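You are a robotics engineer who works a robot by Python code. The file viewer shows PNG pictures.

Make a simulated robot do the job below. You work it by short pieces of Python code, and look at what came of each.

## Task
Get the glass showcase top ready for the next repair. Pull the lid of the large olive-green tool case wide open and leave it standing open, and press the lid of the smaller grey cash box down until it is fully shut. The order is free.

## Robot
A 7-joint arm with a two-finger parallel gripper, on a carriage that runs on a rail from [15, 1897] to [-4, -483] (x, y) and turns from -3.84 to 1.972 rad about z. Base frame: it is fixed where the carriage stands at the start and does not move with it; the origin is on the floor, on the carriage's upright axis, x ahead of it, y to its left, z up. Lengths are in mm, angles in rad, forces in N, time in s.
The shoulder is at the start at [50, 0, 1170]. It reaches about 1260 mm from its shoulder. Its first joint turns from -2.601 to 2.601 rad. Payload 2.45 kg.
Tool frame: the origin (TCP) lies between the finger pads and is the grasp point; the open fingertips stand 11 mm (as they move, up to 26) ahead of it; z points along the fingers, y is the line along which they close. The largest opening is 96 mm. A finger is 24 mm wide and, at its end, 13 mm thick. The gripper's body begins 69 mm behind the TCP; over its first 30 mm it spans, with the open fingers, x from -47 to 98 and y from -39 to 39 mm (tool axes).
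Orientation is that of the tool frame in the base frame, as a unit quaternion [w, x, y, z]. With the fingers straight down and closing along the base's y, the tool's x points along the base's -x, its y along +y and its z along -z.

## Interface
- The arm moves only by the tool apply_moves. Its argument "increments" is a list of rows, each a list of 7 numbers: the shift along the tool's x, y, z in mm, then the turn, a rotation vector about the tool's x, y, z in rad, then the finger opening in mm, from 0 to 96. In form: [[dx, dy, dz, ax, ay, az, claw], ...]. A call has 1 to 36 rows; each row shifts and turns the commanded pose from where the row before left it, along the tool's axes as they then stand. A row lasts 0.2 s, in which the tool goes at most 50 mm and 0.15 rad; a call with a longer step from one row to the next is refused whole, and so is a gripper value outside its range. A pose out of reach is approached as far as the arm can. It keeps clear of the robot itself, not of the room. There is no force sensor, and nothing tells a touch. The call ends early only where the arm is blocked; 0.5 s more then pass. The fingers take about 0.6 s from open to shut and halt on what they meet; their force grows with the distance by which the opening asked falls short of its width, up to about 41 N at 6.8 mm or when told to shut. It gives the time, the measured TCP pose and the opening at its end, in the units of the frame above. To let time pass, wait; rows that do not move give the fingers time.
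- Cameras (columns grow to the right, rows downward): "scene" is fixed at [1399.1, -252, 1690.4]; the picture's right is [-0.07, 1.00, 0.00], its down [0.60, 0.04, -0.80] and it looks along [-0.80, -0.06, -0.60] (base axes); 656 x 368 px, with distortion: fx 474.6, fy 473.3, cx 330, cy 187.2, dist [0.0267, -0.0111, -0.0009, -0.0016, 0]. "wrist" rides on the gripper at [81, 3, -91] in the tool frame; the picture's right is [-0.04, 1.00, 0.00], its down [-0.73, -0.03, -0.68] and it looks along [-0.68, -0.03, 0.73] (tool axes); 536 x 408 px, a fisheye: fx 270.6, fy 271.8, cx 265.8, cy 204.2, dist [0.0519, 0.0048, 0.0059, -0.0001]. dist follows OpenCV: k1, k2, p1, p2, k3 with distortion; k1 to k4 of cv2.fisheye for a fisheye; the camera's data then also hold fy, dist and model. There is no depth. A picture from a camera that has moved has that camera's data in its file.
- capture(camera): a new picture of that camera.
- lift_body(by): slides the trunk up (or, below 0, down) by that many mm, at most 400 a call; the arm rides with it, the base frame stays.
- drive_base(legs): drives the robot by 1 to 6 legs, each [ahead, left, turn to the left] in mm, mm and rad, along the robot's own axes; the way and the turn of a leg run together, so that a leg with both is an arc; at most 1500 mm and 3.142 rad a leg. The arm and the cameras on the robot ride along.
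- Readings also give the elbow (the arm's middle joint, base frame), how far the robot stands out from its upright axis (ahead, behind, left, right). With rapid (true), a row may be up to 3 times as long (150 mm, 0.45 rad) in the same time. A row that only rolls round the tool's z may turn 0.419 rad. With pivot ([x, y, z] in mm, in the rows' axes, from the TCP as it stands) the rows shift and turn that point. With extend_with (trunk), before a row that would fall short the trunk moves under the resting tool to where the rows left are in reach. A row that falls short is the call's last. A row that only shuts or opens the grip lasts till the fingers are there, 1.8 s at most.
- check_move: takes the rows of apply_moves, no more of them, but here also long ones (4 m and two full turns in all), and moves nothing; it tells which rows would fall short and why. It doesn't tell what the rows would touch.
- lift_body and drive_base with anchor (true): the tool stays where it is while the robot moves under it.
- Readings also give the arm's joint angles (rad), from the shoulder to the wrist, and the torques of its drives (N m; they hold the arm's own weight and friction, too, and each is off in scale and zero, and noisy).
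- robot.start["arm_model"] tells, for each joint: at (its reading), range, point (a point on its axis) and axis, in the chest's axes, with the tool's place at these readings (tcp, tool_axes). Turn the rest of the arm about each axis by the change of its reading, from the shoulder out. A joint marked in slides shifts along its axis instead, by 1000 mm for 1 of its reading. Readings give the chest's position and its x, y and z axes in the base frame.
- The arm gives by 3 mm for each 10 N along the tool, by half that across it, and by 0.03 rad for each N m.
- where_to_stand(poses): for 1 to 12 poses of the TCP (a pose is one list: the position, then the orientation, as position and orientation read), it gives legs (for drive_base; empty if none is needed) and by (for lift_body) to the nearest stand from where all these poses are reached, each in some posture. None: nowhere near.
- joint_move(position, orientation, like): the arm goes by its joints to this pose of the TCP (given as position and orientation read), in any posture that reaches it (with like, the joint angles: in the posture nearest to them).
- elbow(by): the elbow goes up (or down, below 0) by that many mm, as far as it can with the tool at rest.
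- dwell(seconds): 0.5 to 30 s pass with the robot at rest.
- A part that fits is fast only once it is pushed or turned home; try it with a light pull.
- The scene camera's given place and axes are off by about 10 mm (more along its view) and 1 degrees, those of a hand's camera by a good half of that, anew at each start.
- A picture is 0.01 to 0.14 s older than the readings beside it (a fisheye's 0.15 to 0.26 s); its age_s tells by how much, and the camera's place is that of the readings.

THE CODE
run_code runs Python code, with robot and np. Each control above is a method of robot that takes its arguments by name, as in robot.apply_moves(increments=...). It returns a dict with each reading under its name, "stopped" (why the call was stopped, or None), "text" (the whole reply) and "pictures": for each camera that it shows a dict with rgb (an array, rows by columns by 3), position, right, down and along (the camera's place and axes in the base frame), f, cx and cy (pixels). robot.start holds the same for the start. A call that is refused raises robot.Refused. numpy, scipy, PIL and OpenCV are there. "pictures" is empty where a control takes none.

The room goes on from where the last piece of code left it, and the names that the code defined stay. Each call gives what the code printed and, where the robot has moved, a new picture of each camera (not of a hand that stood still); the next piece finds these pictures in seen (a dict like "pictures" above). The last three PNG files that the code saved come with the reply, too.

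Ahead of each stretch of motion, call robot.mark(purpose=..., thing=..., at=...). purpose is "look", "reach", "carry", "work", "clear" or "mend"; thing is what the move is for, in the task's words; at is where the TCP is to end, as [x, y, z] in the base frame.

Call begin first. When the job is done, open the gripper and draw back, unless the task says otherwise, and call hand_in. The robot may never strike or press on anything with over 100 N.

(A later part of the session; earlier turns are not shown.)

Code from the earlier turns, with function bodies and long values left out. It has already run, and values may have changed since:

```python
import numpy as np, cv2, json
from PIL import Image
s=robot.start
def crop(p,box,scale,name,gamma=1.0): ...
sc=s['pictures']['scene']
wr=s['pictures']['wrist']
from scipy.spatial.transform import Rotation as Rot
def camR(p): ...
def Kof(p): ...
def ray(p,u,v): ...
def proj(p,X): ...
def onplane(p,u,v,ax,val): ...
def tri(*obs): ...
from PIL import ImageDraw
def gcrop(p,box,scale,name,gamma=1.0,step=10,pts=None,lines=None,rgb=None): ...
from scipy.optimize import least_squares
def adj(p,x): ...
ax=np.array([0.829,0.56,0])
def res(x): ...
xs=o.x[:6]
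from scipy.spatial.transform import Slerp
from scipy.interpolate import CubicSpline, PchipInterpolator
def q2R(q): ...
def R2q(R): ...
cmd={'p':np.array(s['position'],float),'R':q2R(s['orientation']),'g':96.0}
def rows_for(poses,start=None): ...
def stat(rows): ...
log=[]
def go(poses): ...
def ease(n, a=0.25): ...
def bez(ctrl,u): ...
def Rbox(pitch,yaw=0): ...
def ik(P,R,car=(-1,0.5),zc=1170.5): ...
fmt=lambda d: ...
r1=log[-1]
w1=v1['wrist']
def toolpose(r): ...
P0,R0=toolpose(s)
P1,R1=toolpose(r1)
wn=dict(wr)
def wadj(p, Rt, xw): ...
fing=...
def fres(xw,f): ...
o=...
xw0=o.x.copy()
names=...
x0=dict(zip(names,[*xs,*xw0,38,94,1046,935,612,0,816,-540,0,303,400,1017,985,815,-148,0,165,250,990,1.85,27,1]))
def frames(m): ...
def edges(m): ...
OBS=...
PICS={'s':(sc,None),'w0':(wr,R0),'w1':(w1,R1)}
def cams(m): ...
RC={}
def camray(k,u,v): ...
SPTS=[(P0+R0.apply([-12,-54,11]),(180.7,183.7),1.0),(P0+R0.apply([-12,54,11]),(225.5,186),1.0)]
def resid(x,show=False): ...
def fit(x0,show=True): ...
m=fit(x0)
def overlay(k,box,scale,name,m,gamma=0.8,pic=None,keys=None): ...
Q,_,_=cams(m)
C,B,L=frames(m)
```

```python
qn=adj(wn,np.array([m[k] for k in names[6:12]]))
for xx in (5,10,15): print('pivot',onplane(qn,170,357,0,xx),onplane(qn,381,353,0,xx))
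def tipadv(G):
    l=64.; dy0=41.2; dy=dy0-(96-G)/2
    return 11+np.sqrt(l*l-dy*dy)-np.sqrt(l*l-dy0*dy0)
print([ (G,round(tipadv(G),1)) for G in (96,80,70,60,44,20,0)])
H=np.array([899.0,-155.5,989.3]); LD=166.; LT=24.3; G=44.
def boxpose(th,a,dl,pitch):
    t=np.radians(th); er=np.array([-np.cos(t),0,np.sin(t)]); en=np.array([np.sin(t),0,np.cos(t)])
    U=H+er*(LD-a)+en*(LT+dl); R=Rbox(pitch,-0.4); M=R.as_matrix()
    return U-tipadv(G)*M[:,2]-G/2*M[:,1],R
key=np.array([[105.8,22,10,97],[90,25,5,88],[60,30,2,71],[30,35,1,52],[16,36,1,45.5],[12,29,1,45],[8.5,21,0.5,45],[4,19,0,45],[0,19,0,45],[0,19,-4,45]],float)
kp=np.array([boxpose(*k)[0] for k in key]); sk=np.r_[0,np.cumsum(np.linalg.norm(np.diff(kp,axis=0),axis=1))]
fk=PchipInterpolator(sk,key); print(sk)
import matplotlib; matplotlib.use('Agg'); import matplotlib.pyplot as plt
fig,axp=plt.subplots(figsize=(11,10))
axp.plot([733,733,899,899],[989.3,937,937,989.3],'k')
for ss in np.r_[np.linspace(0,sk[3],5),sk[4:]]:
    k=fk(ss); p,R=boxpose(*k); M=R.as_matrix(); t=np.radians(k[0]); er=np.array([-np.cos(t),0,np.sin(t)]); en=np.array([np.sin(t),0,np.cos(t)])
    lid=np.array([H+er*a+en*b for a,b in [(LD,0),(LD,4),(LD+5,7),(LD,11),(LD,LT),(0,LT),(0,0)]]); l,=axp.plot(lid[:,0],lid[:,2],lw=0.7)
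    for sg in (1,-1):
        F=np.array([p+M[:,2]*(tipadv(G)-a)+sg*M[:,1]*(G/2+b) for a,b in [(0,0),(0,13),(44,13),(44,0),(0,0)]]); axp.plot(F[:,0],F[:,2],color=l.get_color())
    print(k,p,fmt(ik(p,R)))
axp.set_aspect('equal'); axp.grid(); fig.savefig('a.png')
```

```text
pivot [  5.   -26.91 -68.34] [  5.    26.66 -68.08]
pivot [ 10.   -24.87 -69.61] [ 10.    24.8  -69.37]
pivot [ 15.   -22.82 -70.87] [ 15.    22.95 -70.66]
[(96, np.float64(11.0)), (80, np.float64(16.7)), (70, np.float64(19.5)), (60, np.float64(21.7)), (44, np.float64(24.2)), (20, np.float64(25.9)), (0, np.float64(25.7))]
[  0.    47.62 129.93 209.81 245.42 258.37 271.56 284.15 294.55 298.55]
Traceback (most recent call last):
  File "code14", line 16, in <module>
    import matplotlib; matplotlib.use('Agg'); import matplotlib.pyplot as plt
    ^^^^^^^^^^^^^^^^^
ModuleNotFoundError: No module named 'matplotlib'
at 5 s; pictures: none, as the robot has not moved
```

```python
def tipadv(G):
    l=49.5; dy0=35.5; dy=dy0-(96-G)/2
    return 11+np.sqrt(l*l-dy*dy)-np.sqrt(l*l-dy0*dy0)
print([ (G,round(float(tipadv(G)),1)) for G in (96,80,70,60,44,20,0)])
kp=np.array([boxpose(*k)[0] for k in key]); sk=np.r_[0,np.cumsum(np.linalg.norm(np.diff(kp,axis=0),axis=1))]
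fk=PchipInterpolator(sk,key)
I=Image.new('RGB',(1500,1250),'white'); d=ImageDraw.Draw(I)
T=lambda P:[((p[0]-650)*4,(1240-p[2])*4) for p in P]
d.line(T([[733,0,989.3],[733,0,937],[899,0,937],[899,0,989.3],[733,0,989.3]]),fill='black',width=2)
cols=['red','green','blue','orange','purple','brown','teal','magenta','gray','navy','olive']
for i,ss in enumerate(np.r_[np.linspace(0,sk[3],5),sk[4:]]):
    k=fk(ss); p,R=boxpose(*k); M=R.as_matrix(); t=np.radians(k[0]); er=np.array([-np.cos(t),0,np.sin(t)]); en=np.array([np.sin(t),0,np.cos(t)])
    d.line(T([H+er*a+en*b for a,b in [(LD,0),(LD,4),(LD+5,7),(LD,11),(LD,LT),(0,LT),(0,0)]]),fill=cols[i])
    for sg in (1,-1):
        d.line(T([p+M[:,2]*(tipadv(G)-a)+sg*M[:,1]*(G/2+b) for a,b in [(0,0),(0,13),(44,13),(44,0),(0,0)]]),fill=cols[i],width=2)
    print(k,p,fmt(ik(p,R)))
I.save('a.png')
```

```text
[(96, 11.0), (80, 17.7), (70, 20.6), (60, 22.8), (44, 25.1), (20, 25.9), (0, 24.4)]
[105.8  22.   10.   97. ] [ 952.43 -155.37 1146.1 ] q1=0.17 q2=1.77 L=961.90 q5=-0.02 q6=-1.89 q7=1.41
[88.31 25.3   4.73 87.04] [ 900.61 -155.34 1154.71] q1=0.18 q2=1.80 L=877.96 q5=0.01 q6=-1.75 q7=1.40
[69.28 28.48  2.59 76.39] [ 848.2  -155.31 1146.64] q1=0.20 q2=1.81 L=786.69 q5=0.05 q6=-1.58 q7=1.38
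[49.82 31.87  1.51 64.46] [ 801.51 -155.29 1121.58] q1=0.23 q2=1.78 L=692.79 q5=0.10 q6=-1.35 q7=1.35
[30. 35.  1. 52.] [ 765.42 -155.27 1082.93] q1=0.26 q2=1.71 L=608.98 q5=0.18 q6=-1.07 q7=1.28
[16.  36.   1.  45.5] [ 747.74 -155.27 1051.92] q1=0.28 q2=1.63 L=569.52 q5=0.24 q6=-0.89 q7=1.22
[12. 29.  1. 45.] [ 736.96 -155.27 1044.71] q1=0.28 q2=1.62 L=557.40 q5=0.25 q6=-0.87 q7=1.21
[ 8.5 21.   0.5 45. ] [ 725.97 -155.27 1037.44] q1=0.29 q2=1.61 L=546.55 q5=0.26 q6=-0.86 q7=1.20
[ 4. 19.  0. 45.] [ 720.76 -155.27 1025.98] q1=0.29 q2=1.59 L=541.26 q5=0.27 q6=-0.84 q7=1.19
[ 0. 19.  0. 45.] [ 718.71 -155.27 1015.78] q1=0.29 q2=1.57 L=539.22 q5=0.27 q6=-0.82 q7=1.18
[ 0. 19. -4. 45.] [ 718.71 -155.27 1011.78] q1=0.29 q2=1.56 L=539.25 q5=0.28 q6=-0.81 q7=1.18
at 5 s; pictures: a.png
```

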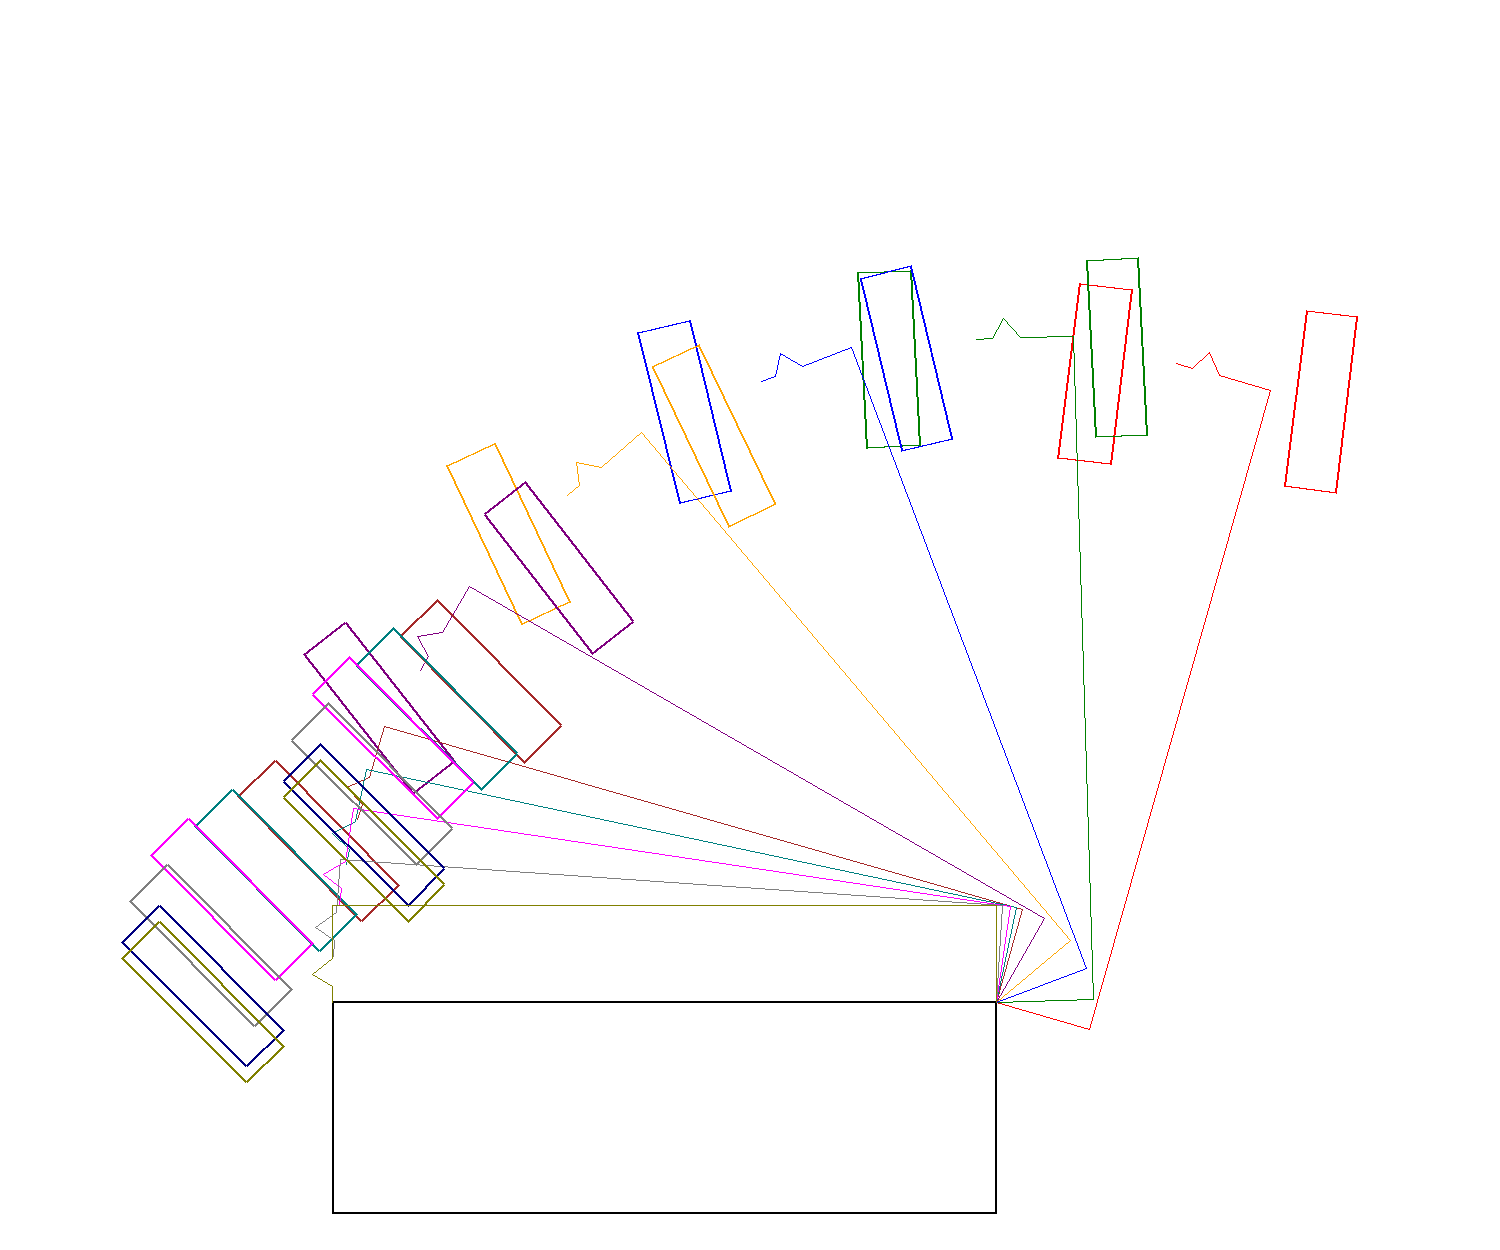

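```python
key=np.array([[105.8,22,10,97],[90,25,5,88],[60,30,2,71],[30,35,1,52],[14,36,1,45.5],[10.5,29,1,45],[7,21,0.5,45],[3.5,19,0,45],[0,19,0,45],[0,19,-4,45]],float)
kp=np.array([boxpose(*k)[0] for k in key]); sk=np.r_[0,np.cumsum(np.linalg.norm(np.diff(kp,axis=0),axis=1))]
fk=PchipInterpolator(sk,key)
pg,Rg=boxpose(*key[0]); u=ease(7,0.45); sl=Slerp([0,1],Rot.concatenate([cmd['R'],Rg]))
poses=[(cmd['p']+(pg-cmd['p'])*ui,sl(min(ui,1)),g) for ui,g in zip(u,[84,70,56,44,44,44,44])]
robot.mark(purpose='reach',thing='lid of the grey cash box',at=[float(x) for x in pg])
r=go(poses)
```

```text
rows 7 max step 19.0 max turn 0.008
time: 6.9
position: [952.7, -152.7, 1145.8]
orientation: [-0.042, 0.707, 0.705, -0.044]
finger_gap: 44.6
joint angles: [0.162, 1.77, 0.25, 0.25, -0.024, -1.89, 1.405]
joint torques: [-0.16, 33.51, 8.08, 6.53, -0.1, 0.02, -0.02]
elbow: [881.2, -136.1, 1339.9]
joints allow a turn about the tool's z of: [1.571, -4.363]
trunk travel left (down, up): [-675.0, 35.0]
robot x, y, heading: [-1.0, 1.0, 0.002]
stands out: [1025.0, 267.0, 2108.0, 694.0]
chest position: [-1.1, 0.5, 1170.5]
chest axes: [[1.0, 0.0, 0.0], [0.0, 1.0, 0.0], [0.0, 0.0, 1.0]]
stopped None
pos err [ 0.27  2.67 -0.3 ] rot err mrad [-3.   -0.5   4.33]
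at 7 s; pictures: scene, wrist
```

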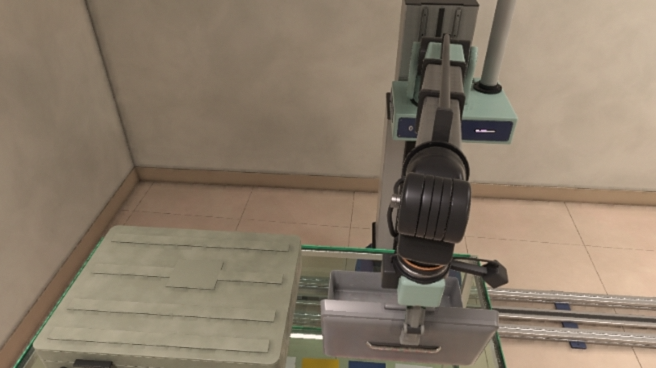

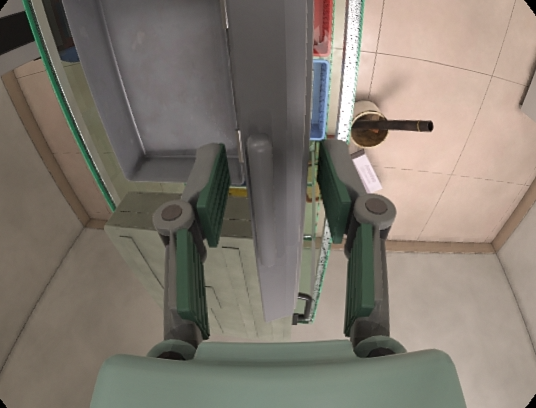

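```python
r2=log[-1]; w2=dict(seen['wrist']); s2=dict(seen['scene']); P2,R2=toolpose(r2); PICS['w2']=(w2,R2)
overlay('w2',(60,0,400,350),3.5,'a.png',m)
Q,_,_=cams(m)
pts=[P2+R2.apply([sx*11.3,sy*22.3,tipadv(44.6)]) for sx in (1,-1) for sy in (1,-1)]
gcrop(w2,(180,120,380,340),5,'b.png',0.7,pts=proj(Q['w2'],pts))
gcrop(w2,(270,270,330,345),14,'c.png',0.6)
```

```text
at 7 s; pictures: a.png, b.png, c.png
```

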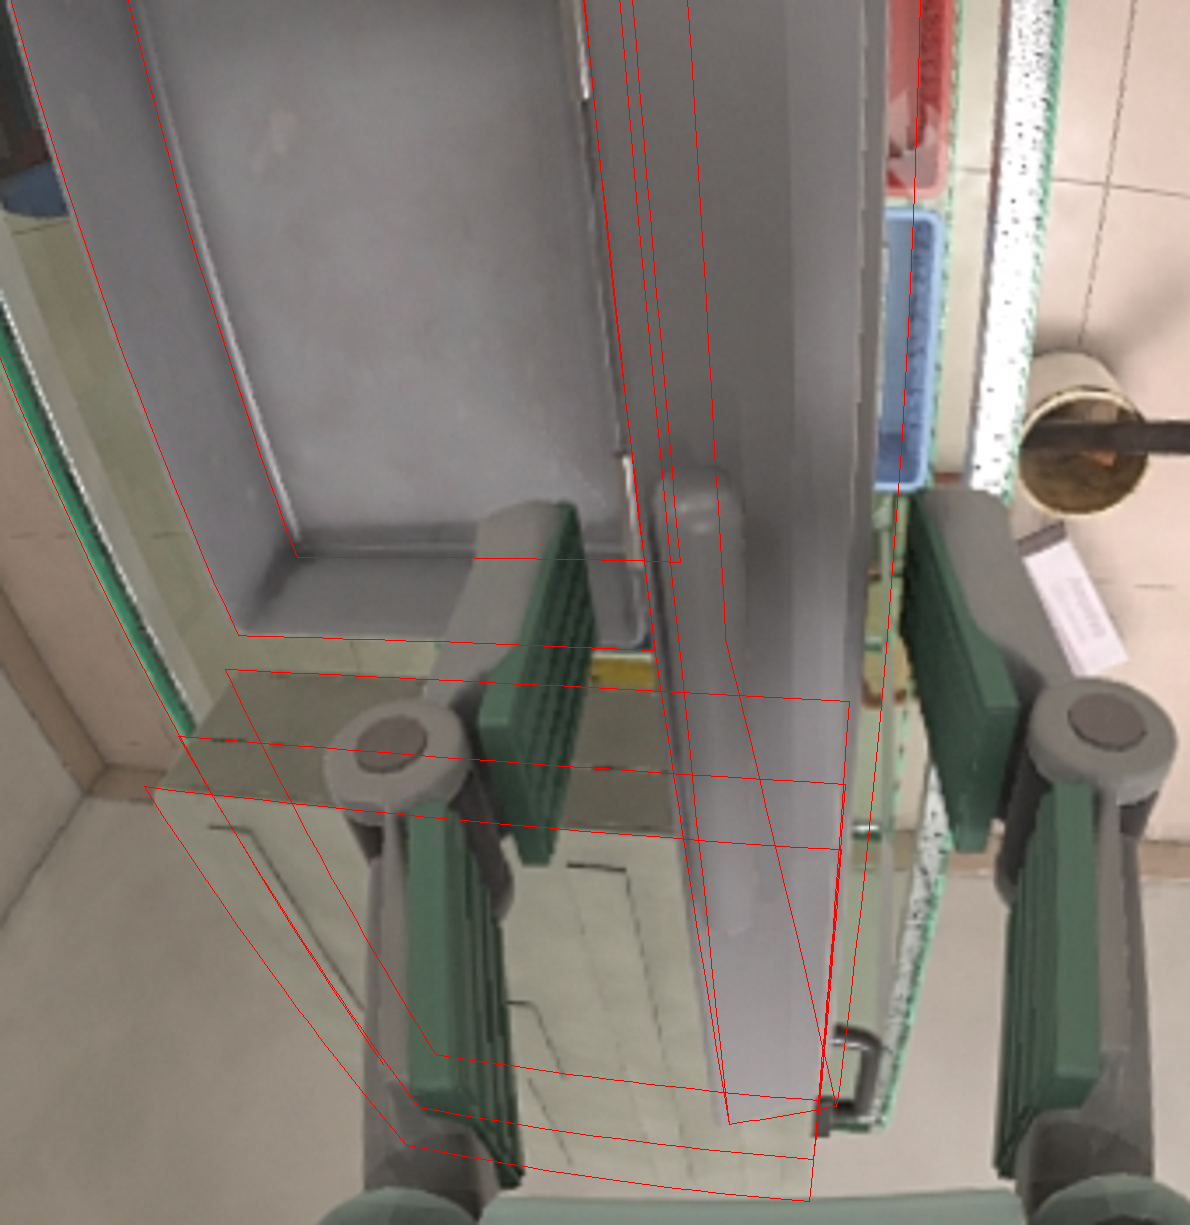

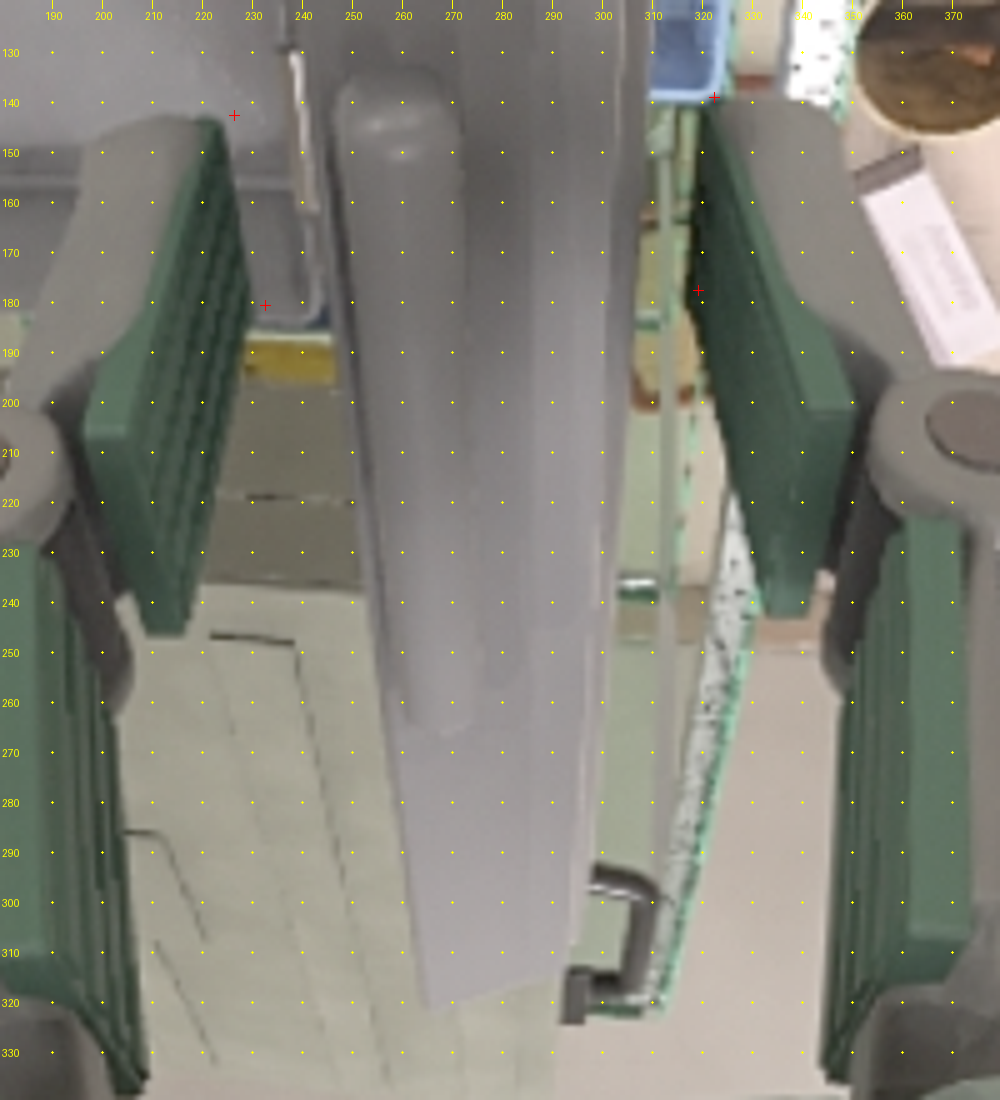

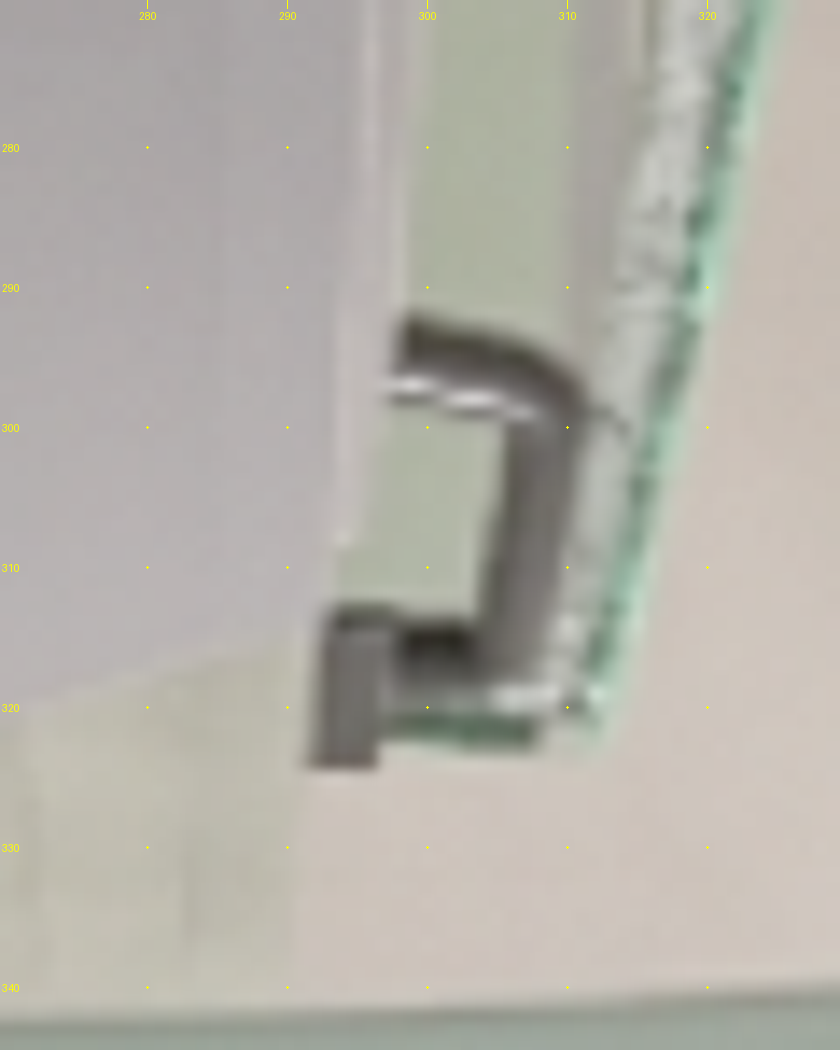

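```python
OBS['w2']={'lrF':[(246.5,190),(252.5,240),(258.5,280),(264,318)],'ltF':[(309,140),(305.5,200),(299.5,260)],'lfL':[(270,320),(288,315)],'brF':[(72.4,32.4),(121,165)],'brL':[(145.2,181.5),(236.6,184.6)],'brB':[(227.2,42.4),(235.2,119.5)],'csR':[(240,219)],'ctR':[(225,236.7),(250,238.2)],'ctF':[(291,330)]}
m=fit(m)
C,B,L=frames(m); print('hinge',L(0,0,0),'edge',L(1,0,0),L(1,0,1),'front',B(-1,0,m['zrim']))
```

```text
sx=0.006±0.002 sy=0.008±0.003 sz=-0.008±0.002 tx=-10.8±2.1 ty=11.5±2.3 tz=-8.5±4.0 wx=0.015±0.002 wy=-0.007±0.003 wz=0.014±0.003 ux=-7.3±0.4 uy=-2.1±0.4 uz=3.3±2.3 hw=11.4±0.3 zt=6.9±2.2 zb=-35.3±2.2 kx=10.4±1.4 ky=62.1±1.3 kz=-37.3±2.3 d1=36.0±4.1 d2=90.0±3.9 zr=1046.4±6.6 zg=938.6±1.9 gx=607.1±1.3 gyaw=-0.015±0.006 cx=810.7±1.1 cy=-544.2±1.5 cyaw=-0.006±0.004 D=297.7±1.6 W=397.6±2.3 ztop=1016.5±2.0 zseam=985.0±2.0 bx=812.5±1.1 by=-155.7±0.9 byaw=-0.009±0.003 d=166.2±1.1 w=246.5±1.6 zrim=990.1±2.2 th=1.846±0.005 t=24.5±0.4 ho=0.5±0.8
s ctB [-0.85 -0.21]
s ctL [0.25 0.06]
s ctF [-0.09  0.17  0.65]
s ctR [-0.57 -0.42]
s csF [0.29 0.45]
s g [0.35 0.47]
s brF [0.78 0.34]
s brL [0.36 0.22]
s brR [-1.15 -0.26]
s lrF [-0.31 -0.21]
s ltF [ 0.18 -0.14]
s ltB [-0.01 -0.4 ]
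s lfL [-0.12]
s lfR [-0.48]
s ltR [-1.44 -1.18]
w0 g [ 0.61 -0.74 -0.63]
w0 cbB [ 0.26  0.35 -0.01 -0.49]
w0 csB [ 0.98 -0.14 -0.28]
w0 ctB [ 0.42 -0.08]
w0 ctR [0.95 0.27]
w0 bbF [1.11 0.26]
w0 brF [-0.65 -1.27]
w0 brB [0.7  0.02]
w1 brF [-0.24 -0.43 -0.1 ]
w1 brL [-0.3  -0.02]
w1 brB [1.29 1.19 0.78]
w1 lrF [2.64 2.94 2.07 1.54]
w1 ltF [2.18 3.35 1.82]
w1 lfL [ 0.7  -0.96]
w1 lrL [-0.75 -0.33]
w1 cbR [-0.11 -0.08]
w1 csR [0.28 0.  ]
w1 ctR [0.32 0.41]
w1 ctF [-0.05 -0.78]
w1 ctL [ 0.06 -1.09]
w2 lrF [-1.47 -1.7  -0.9  -0.53]
w2 ltF [-0.39 -0.3  -1.58]
w2 lfL [ 0.48 -1.57]
w2 brF [0.01 0.18]
w2 brL [0.53 0.07]
w2 brB [-0.91 -1.68]
w2 csR [-0.47]
w2 ctR [ 0.45 -0.08]
w2 ctF [-1.2]
robot [ 0.56  1.21 -0.61  0.8   0.09  0.17 -0.1  -0.1   0.24 -0.6  -1.12 -0.04  0.04 -0.11  0.82 -1.18 -0.9  -1.51]
fingers [-0.91 -0.83  1.71  0.06 -0.51 -1.31  1.84 -0.76  0.87 -0.66 -1.56  0.96  0.95  0.1  -2.    2.04 -0.11 -1.2  -0.03  1.05 -0.09 -2.75 -0.59]
hinge [ 896.65 -156.46  990.38] edge [ 941.89 -156.87 1150.33] [ 965.43 -157.09 1143.67] front [ 729.37 -154.96  990.08]
at 7 s; pictures: none, as the robot has not moved
```

```python
H=np.array([897.5,-155.5,989.8]); LT=23.8
key[0]=[105.8,22,10+1.5,97]
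s_mid=float(np.interp(-68,-fk(np.linspace(0,sk[-1],400))[:,0],np.linspace(0,sk[-1],400)))
fk=PchipInterpolator(sk,key)
poses=[(*boxpose(*fk(ui*s_mid)),G) for ui in ease(10,0.35)]
print(boxpose(*fk(0))[0],cmd['p'])
robot.mark(purpose='work',thing='lid of the grey cash box',at=[float(x) for x in boxpose(*key[-1])[0]])
r=go(poses)
```

```text
[ 951.9  -155.37 1146.33] [ 952.43 -155.37 1146.1 ]
rows 10 max step 14.9 max turn 0.051
time: 9.2
position: [844.2, -155.0, 1144.0]
orientation: [0.087, 0.704, 0.7, 0.087]
finger_gap: 44.6
joint angles: [0.206, 1.81, 0.159, 0.159, 0.049, -1.569, 1.375]
joint torques: [-0.22, 28.72, 10.46, 8.14, 0.15, 0.56, -0.01]
elbow: [698.8, -133.6, 1330.5]
joints allow a turn about the tool's z of: [1.571, -4.363]
trunk travel left (down, up): [-675.0, 35.0]
robot x, y, heading: [-1.0, 1.0, 0.002]
stands out: [882.0, 267.0, 2108.0, 694.0]
chest position: [-1.1, 0.5, 1170.5]
chest axes: [[1.0, 0.0, 0.0], [0.0, 1.0, 0.0], [0.0, 0.0, 1.0]]
stopped None
pos err [ 1.3   0.31 -1.82] rot err mrad [0.72 3.56 1.37]
at 9 s; pictures: scene, wrist
```

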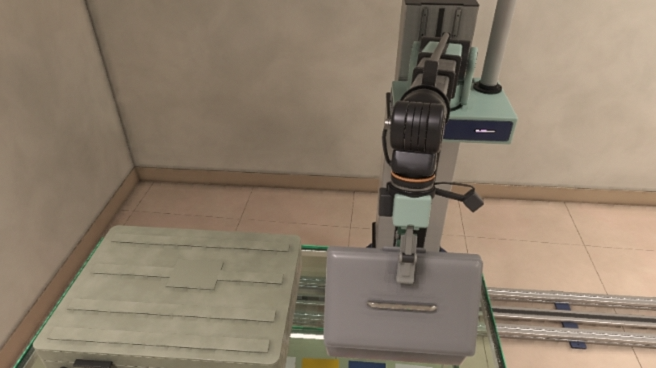

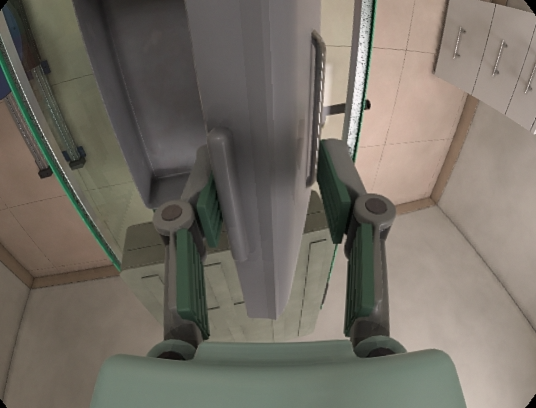

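```python
r3=log[-1]; w3=dict(seen['wrist']); s3=dict(seen['scene']); P3,R3=toolpose(r3); PICS['w3']=(w3,R3)
mm=dict(m); mm['th']=np.radians(63.5)
overlay('w3',(60,0,400,350),3.5,'a.png',mm); overlay('s',(300,220,520,368),6,'b.png',mm,pic=s3,keys='bl')
```

```text
at 9 s; pictures: a.png, b.png
```

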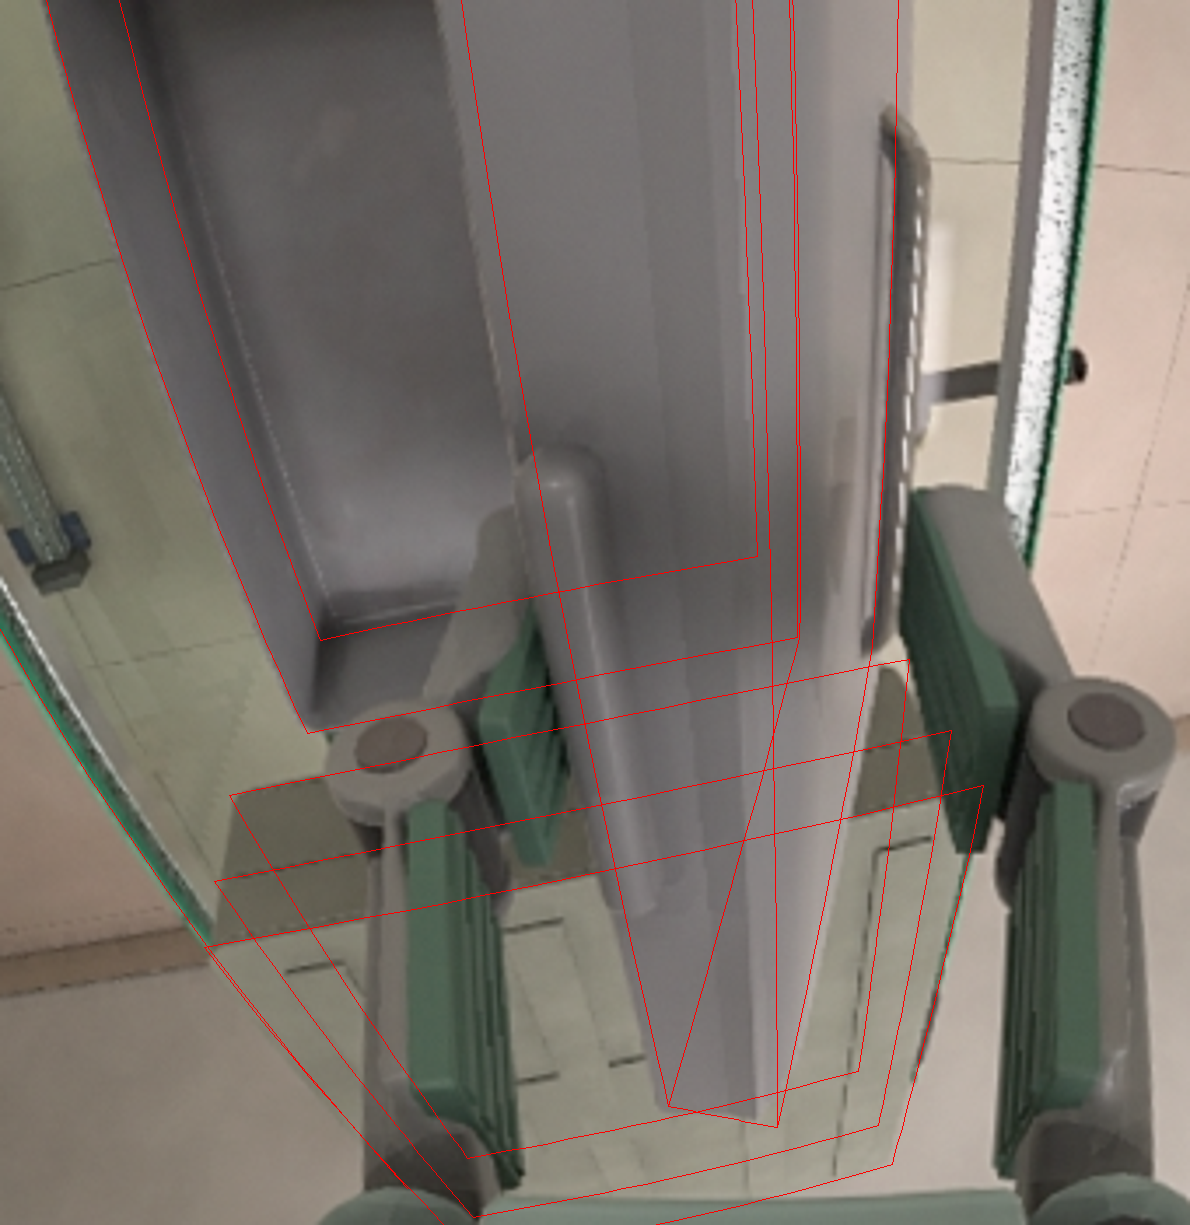

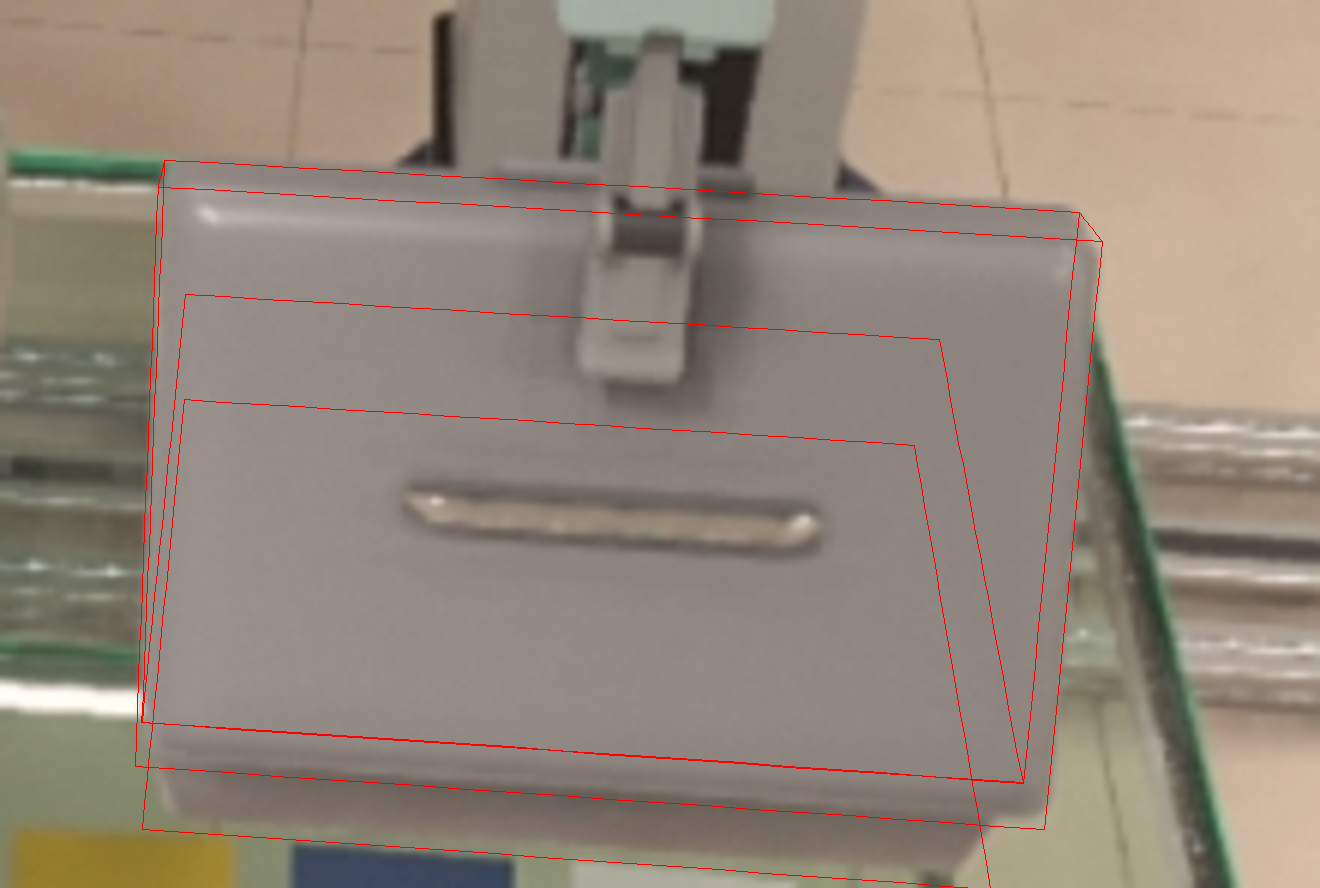

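```python
key[-4:]=[[7,22,0.5,45],[3.5,20.5,0,45],[0,20.5,0,45],[0,20.5,-3,45]]; H=np.array([897.0,-155.5,989.8]); LT=24.3
fk=PchipInterpolator(sk,key)
Lrem=sk[-1]-s_mid; print(Lrem)
st=np.array([4,9,13,15,16,16,16,15,14,12,10,8,7,6,6,6,6,6,5,4,3,2],float); st*=Lrem/st.sum()
poses=[(*boxpose(*fk(min(sk[-1],s_mid+c))),G) for c in np.cumsum(st)]
poses+= [poses[-1]]
r=go(poses)
```

```text
190.4194829877547
rows 23 max step 15.5 max turn 0.067
time: 13.9
position: [719.2, -154.9, 1021.1]
orientation: [0.279, 0.652, 0.648, 0.278]
finger_gap: 45.1
joint angles: [0.293, 1.569, 0.038, 0.038, 0.288, -0.805, 1.168]
joint torques: [0.24, 7.98, -0.6, -0.15, -0.64, -1.78, 0.07]
elbow: [467.9, -124.9, 1170.9]
joints allow a turn about the tool's z of: [1.745, -4.189]
trunk travel left (down, up): [-675.0, 35.0]
robot x, y, heading: [-1.0, 1.0, 0.002]
stands out: [761.0, 267.0, 2108.0, 694.0]
chest position: [-0.8, -0.0, 1170.1]
chest axes: [[1.0, 0.0, 0.001], [0.0, 1.0, -0.0003], [-0.001, 0.0003, 1.0]]
stopped None
pos err [0.99 0.37 7.82] rot err mrad [  0.77 -24.2    1.21]
at 14 s; pictures: scene, wrist
```

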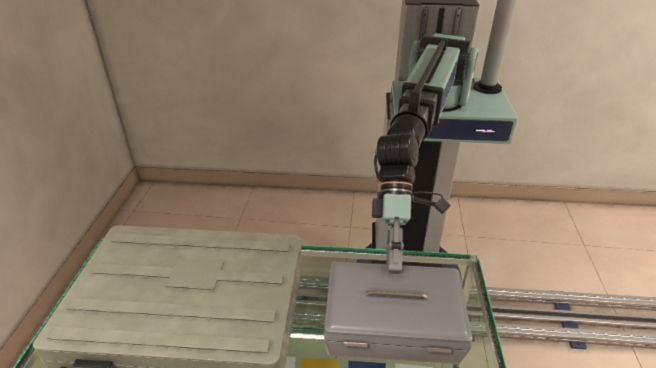

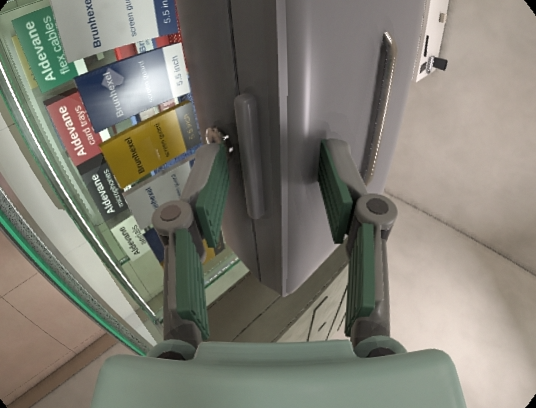

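```python
r4=log[-1]; w4=dict(seen['wrist']); s4=dict(seen['scene']); P4,R4=toolpose(r4); PICS['w4']=(w4,R4)
mm=dict(m); mm['th']=0
overlay('w4',(140,0,440,350),3.5,'a.png',mm,gamma=0.6,keys='bl'); gcrop(w4,(170,0,350,330),4,'b.png',0.55,step=20); gcrop(s4,(300,220,520,368),6,'c.png',0.8,step=0)
```

```text
at 14 s; pictures: a.png, b.png, c.png
```

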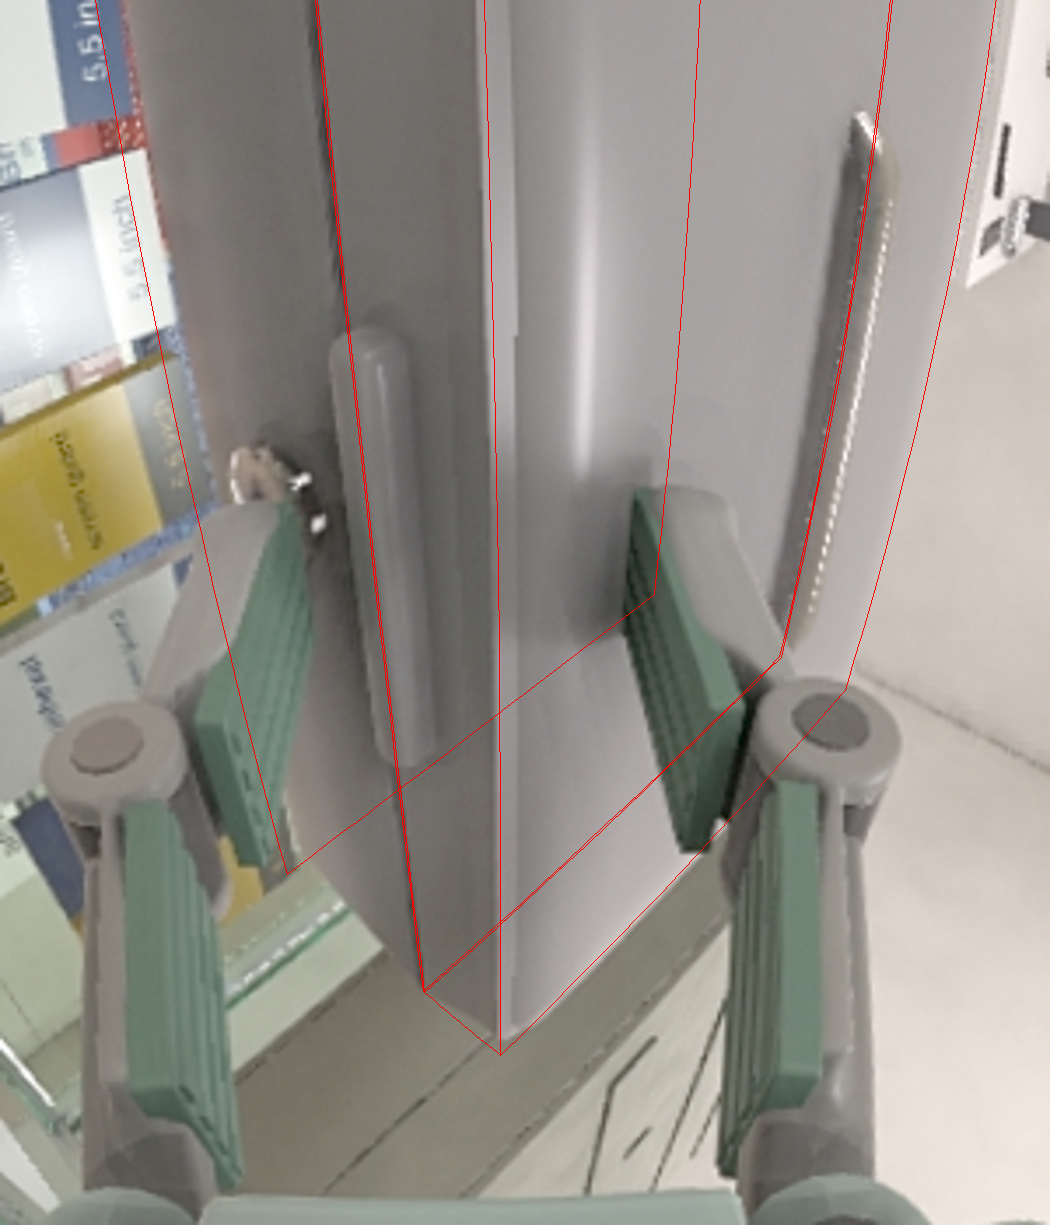

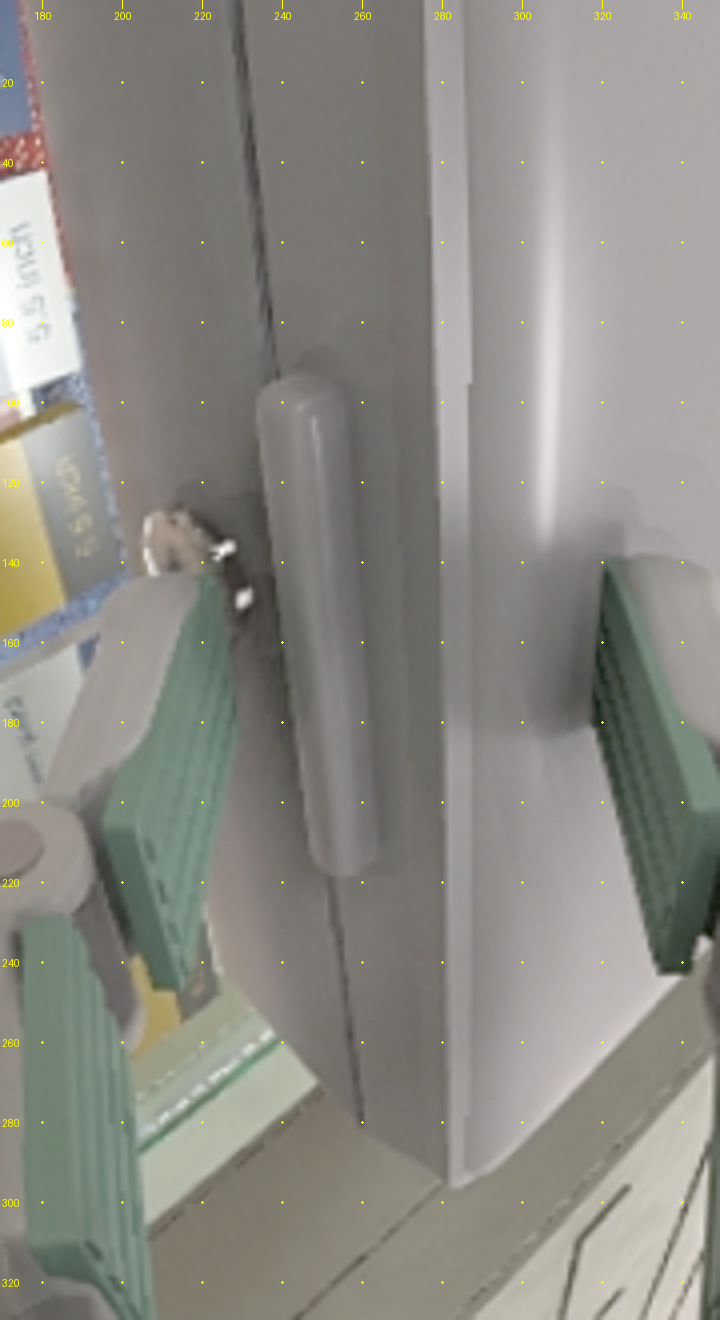

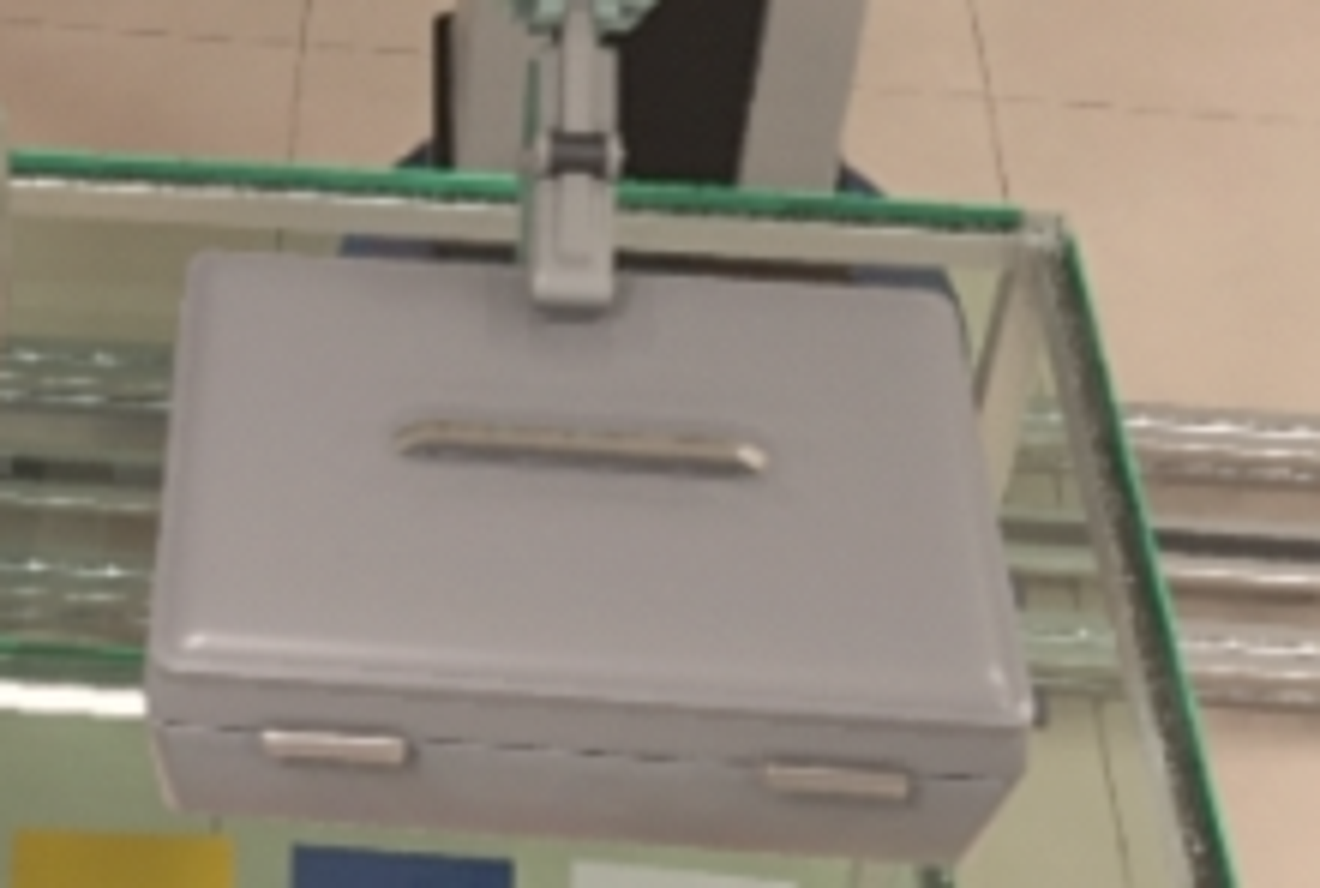

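```python
def Rcase(pitch,yaw=-0.4):
    a=np.radians(pitch); z=np.array([np.cos(a),0,-np.sin(a)]); x=np.array([np.sin(a),0,np.cos(a)]); y=np.cross(z,x)
    return Rot.from_euler('z',yaw,degrees=True)*Rot.from_matrix(np.stack([x,y,z],1))
HC=np.array([659.,-645,984.5]); pg=np.array([975.,-645,1003])
for th in range(0,121,15):
    Rr=Rot.from_euler('y',-th,degrees=True); p=HC+Rr.apply(pg-HC); print(th,p,fmt(ik(p,Rr*Rcase(90),car=(-3,-250))))
goal=np.array([982,-395,1080.]); Rg=Rcase(90)
u=ease(18,0.25); P=bez([cmd['p'],[680,-158,1085],[800,-260,1125],goal],u)
sl=Slerp([0,1],Rot.concatenate([cmd['R'],Rg]))
ur=np.clip((u-0.03)/0.97,0,1); gs=np.interp(u,[0,0.15,0.6,1],[44,44,80,80])
gs=[44 if g<47.5 else float(g) for g in gs]
gs=[80 if g>76.5 else g for g in gs]
poses=[(P[i],sl(ur[i]),gs[i]) for i in range(len(u))]
for p_,R_,g in poses:
    tips=np.array([p_+R_.apply([sx*12,sy*(g/2+b),tipadv(g)]) for sx in (1,-1) for sy in (1,-1) for b in (0,13)]); lo=tips[np.argmin(tips[:,2])]
    print(p_,round(g),'lowest',lo,fmt(ik(p_,R_)))
stat(rows_for(poses)); print(robot.check_move(increments=rows_for(poses))['text'])
```

```text
0 [ 975. -645. 1003.] q1=0.40 q2=1.62 L=1009.76 q5=0.00 q6=-1.62 q7=2.75
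15 [ 959.44 -645.   1084.16] q1=0.43 q2=1.70 L=951.06 q5=0.11 q6=-1.46 q7=2.72
30 [ 923.41 -645.   1158.52] q1=0.47 q2=1.77 L=881.40 q5=0.24 q6=-1.30 q7=2.67
45 [ 869.36 -645.   1221.03] q1=0.53 q2=1.83 L=803.34 q5=0.41 q6=-1.15 q7=2.58
60 [ 800.98 -645.   1267.41] q1=0.61 q2=1.86 L=720.38 q5=0.63 q6=-1.00 q7=2.44
75 [ 722.92 -645.   1294.52] q1=0.70 q2=1.86 L=637.39 q5=0.94 q6=-0.88 q7=2.22
90 [ 640.5 -645.  1300.5] q1=0.81 q2=1.80 L=561.23 q5=1.35 q6=-0.83 q7=1.90
105 [ 559.34 -645.   1284.94] q1=0.92 q2=1.69 L=501.32 q5=1.81 q6=-0.91 q7=1.52
120 [ 484.98 -645.   1248.91] q1=1.01 q2=1.51 L=468.63 q5=2.20 q6=-1.13 q7=1.21
[ 716.08 -155.56 1017.6 ] 44 lowest [ 709.15 -143.51  975.11] q1=0.29 q2=1.57 L=536.79 q5=0.27 q6=-0.83 q7=1.18
[ 711.9  -157.97 1030.48] 44 lowest [ 704.11 -169.32  987.95] q1=0.29 q2=1.60 L=534.58 q5=0.25 q6=-0.86 q7=1.22
[ 712.64 -166.56 1049.5 ] 44 lowest [ 702.64 -175.8  1006.92] q1=0.29 q2=1.64 L=542.44 q5=0.19 q6=-0.92 q7=1.34
[ 723.27 -181.95 1067.14] 44 lowest [ 710.81 -188.37 1024.7 ] q1=0.30 q2=1.68 L=564.56 q5=0.14 q6=-1.00 q7=1.48
[ 740.05 -199.89 1079.59] 50 lowest [ 722.53 -202.02 1036.22] q1=0.30 q2=1.71 L=595.02 q5=0.09 q6=-1.06 q7=1.60
[ 759.21 -218.05 1087.86] 56 lowest [ 737.42 -215.17 1044.44] q1=0.31 q2=1.72 L=628.72 q5=0.05 q6=-1.13 q7=1.72
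[ 779.5  -236.05 1093.32] 61 lowest [ 754.   -227.46 1050.55] q1=0.32 q2=1.73 L=664.22 q5=0.01 q6=-1.19 q7=1.83
[ 800.42 -253.84 1096.72] 67 lowest [ 771.93 -238.93 1055.34] q1=0.32 q2=1.74 L=700.89 q5=-0.01 q6=-1.25 q7=1.94
[ 821.72 -271.41 1098.52] 72 lowest [ 791.1  -249.72 1059.28] q1=0.33 q2=1.74 L=738.41 q5=-0.03 q6=-1.30 q7=2.04
[ 843.26 -288.78 1099.  ] 80 lowest [ 810.5  -258.87 1062.99] q1=0.34 q2=1.74 L=776.51 q5=-0.05 q6=-1.36 q7=2.14
[ 864.96 -305.95 1098.35] 80 lowest [ 834.07 -271.24 1065.1 ] q1=0.35 q2=1.74 L=815.01 q5=-0.05 q6=-1.42 q7=2.24
[ 886.74 -322.94 1096.7 ] 80 lowest [ 858.33 -283.76 1066.32] q1=0.36 q2=1.73 L=853.72 q5=-0.05 q6=-1.47 q7=2.34
[ 908.58 -339.75 1094.17] 80 lowest [ 883.22 -296.53 1066.72] q1=0.37 q2=1.72 L=892.49 q5=-0.05 q6=-1.53 q7=2.43
[ 930.39 -356.34 1090.83] 80 lowest [ 908.58 -309.55 1066.33] q1=0.38 q2=1.72 L=931.05 q5=-0.04 q6=-1.58 q7=2.52
[ 950.82 -371.74 1087.02] 80 lowest [ 932.76 -322.08 1065.26] q1=0.39 q2=1.71 L=966.96 q5=-0.03 q6=-1.63 q7=2.61
[ 967.44 -384.17 1083.45] 80 lowest [ 952.71 -332.54 1063.9 ] q1=0.39 q2=1.70 L=995.97 q5=-0.01 q6=-1.66 q7=2.68
[ 978.27 -392.23 1080.91] 80 lowest [ 965.83 -339.49 1062.77] q1=0.40 q2=1.70 L=1014.74 q5=-0.00 q6=-1.69 q7=2.73
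[ 982. -395. 1080.] 80 lowest [ 993.72 -435.08 1062.34] q1=0.40 q2=1.69 L=1021.18 q5=0.00 q6=-1.69 q7=2.75
rows 18 max step 27.7 max turn 0.12
every row is in reach
at 14 s; pictures: scene, wrist
```

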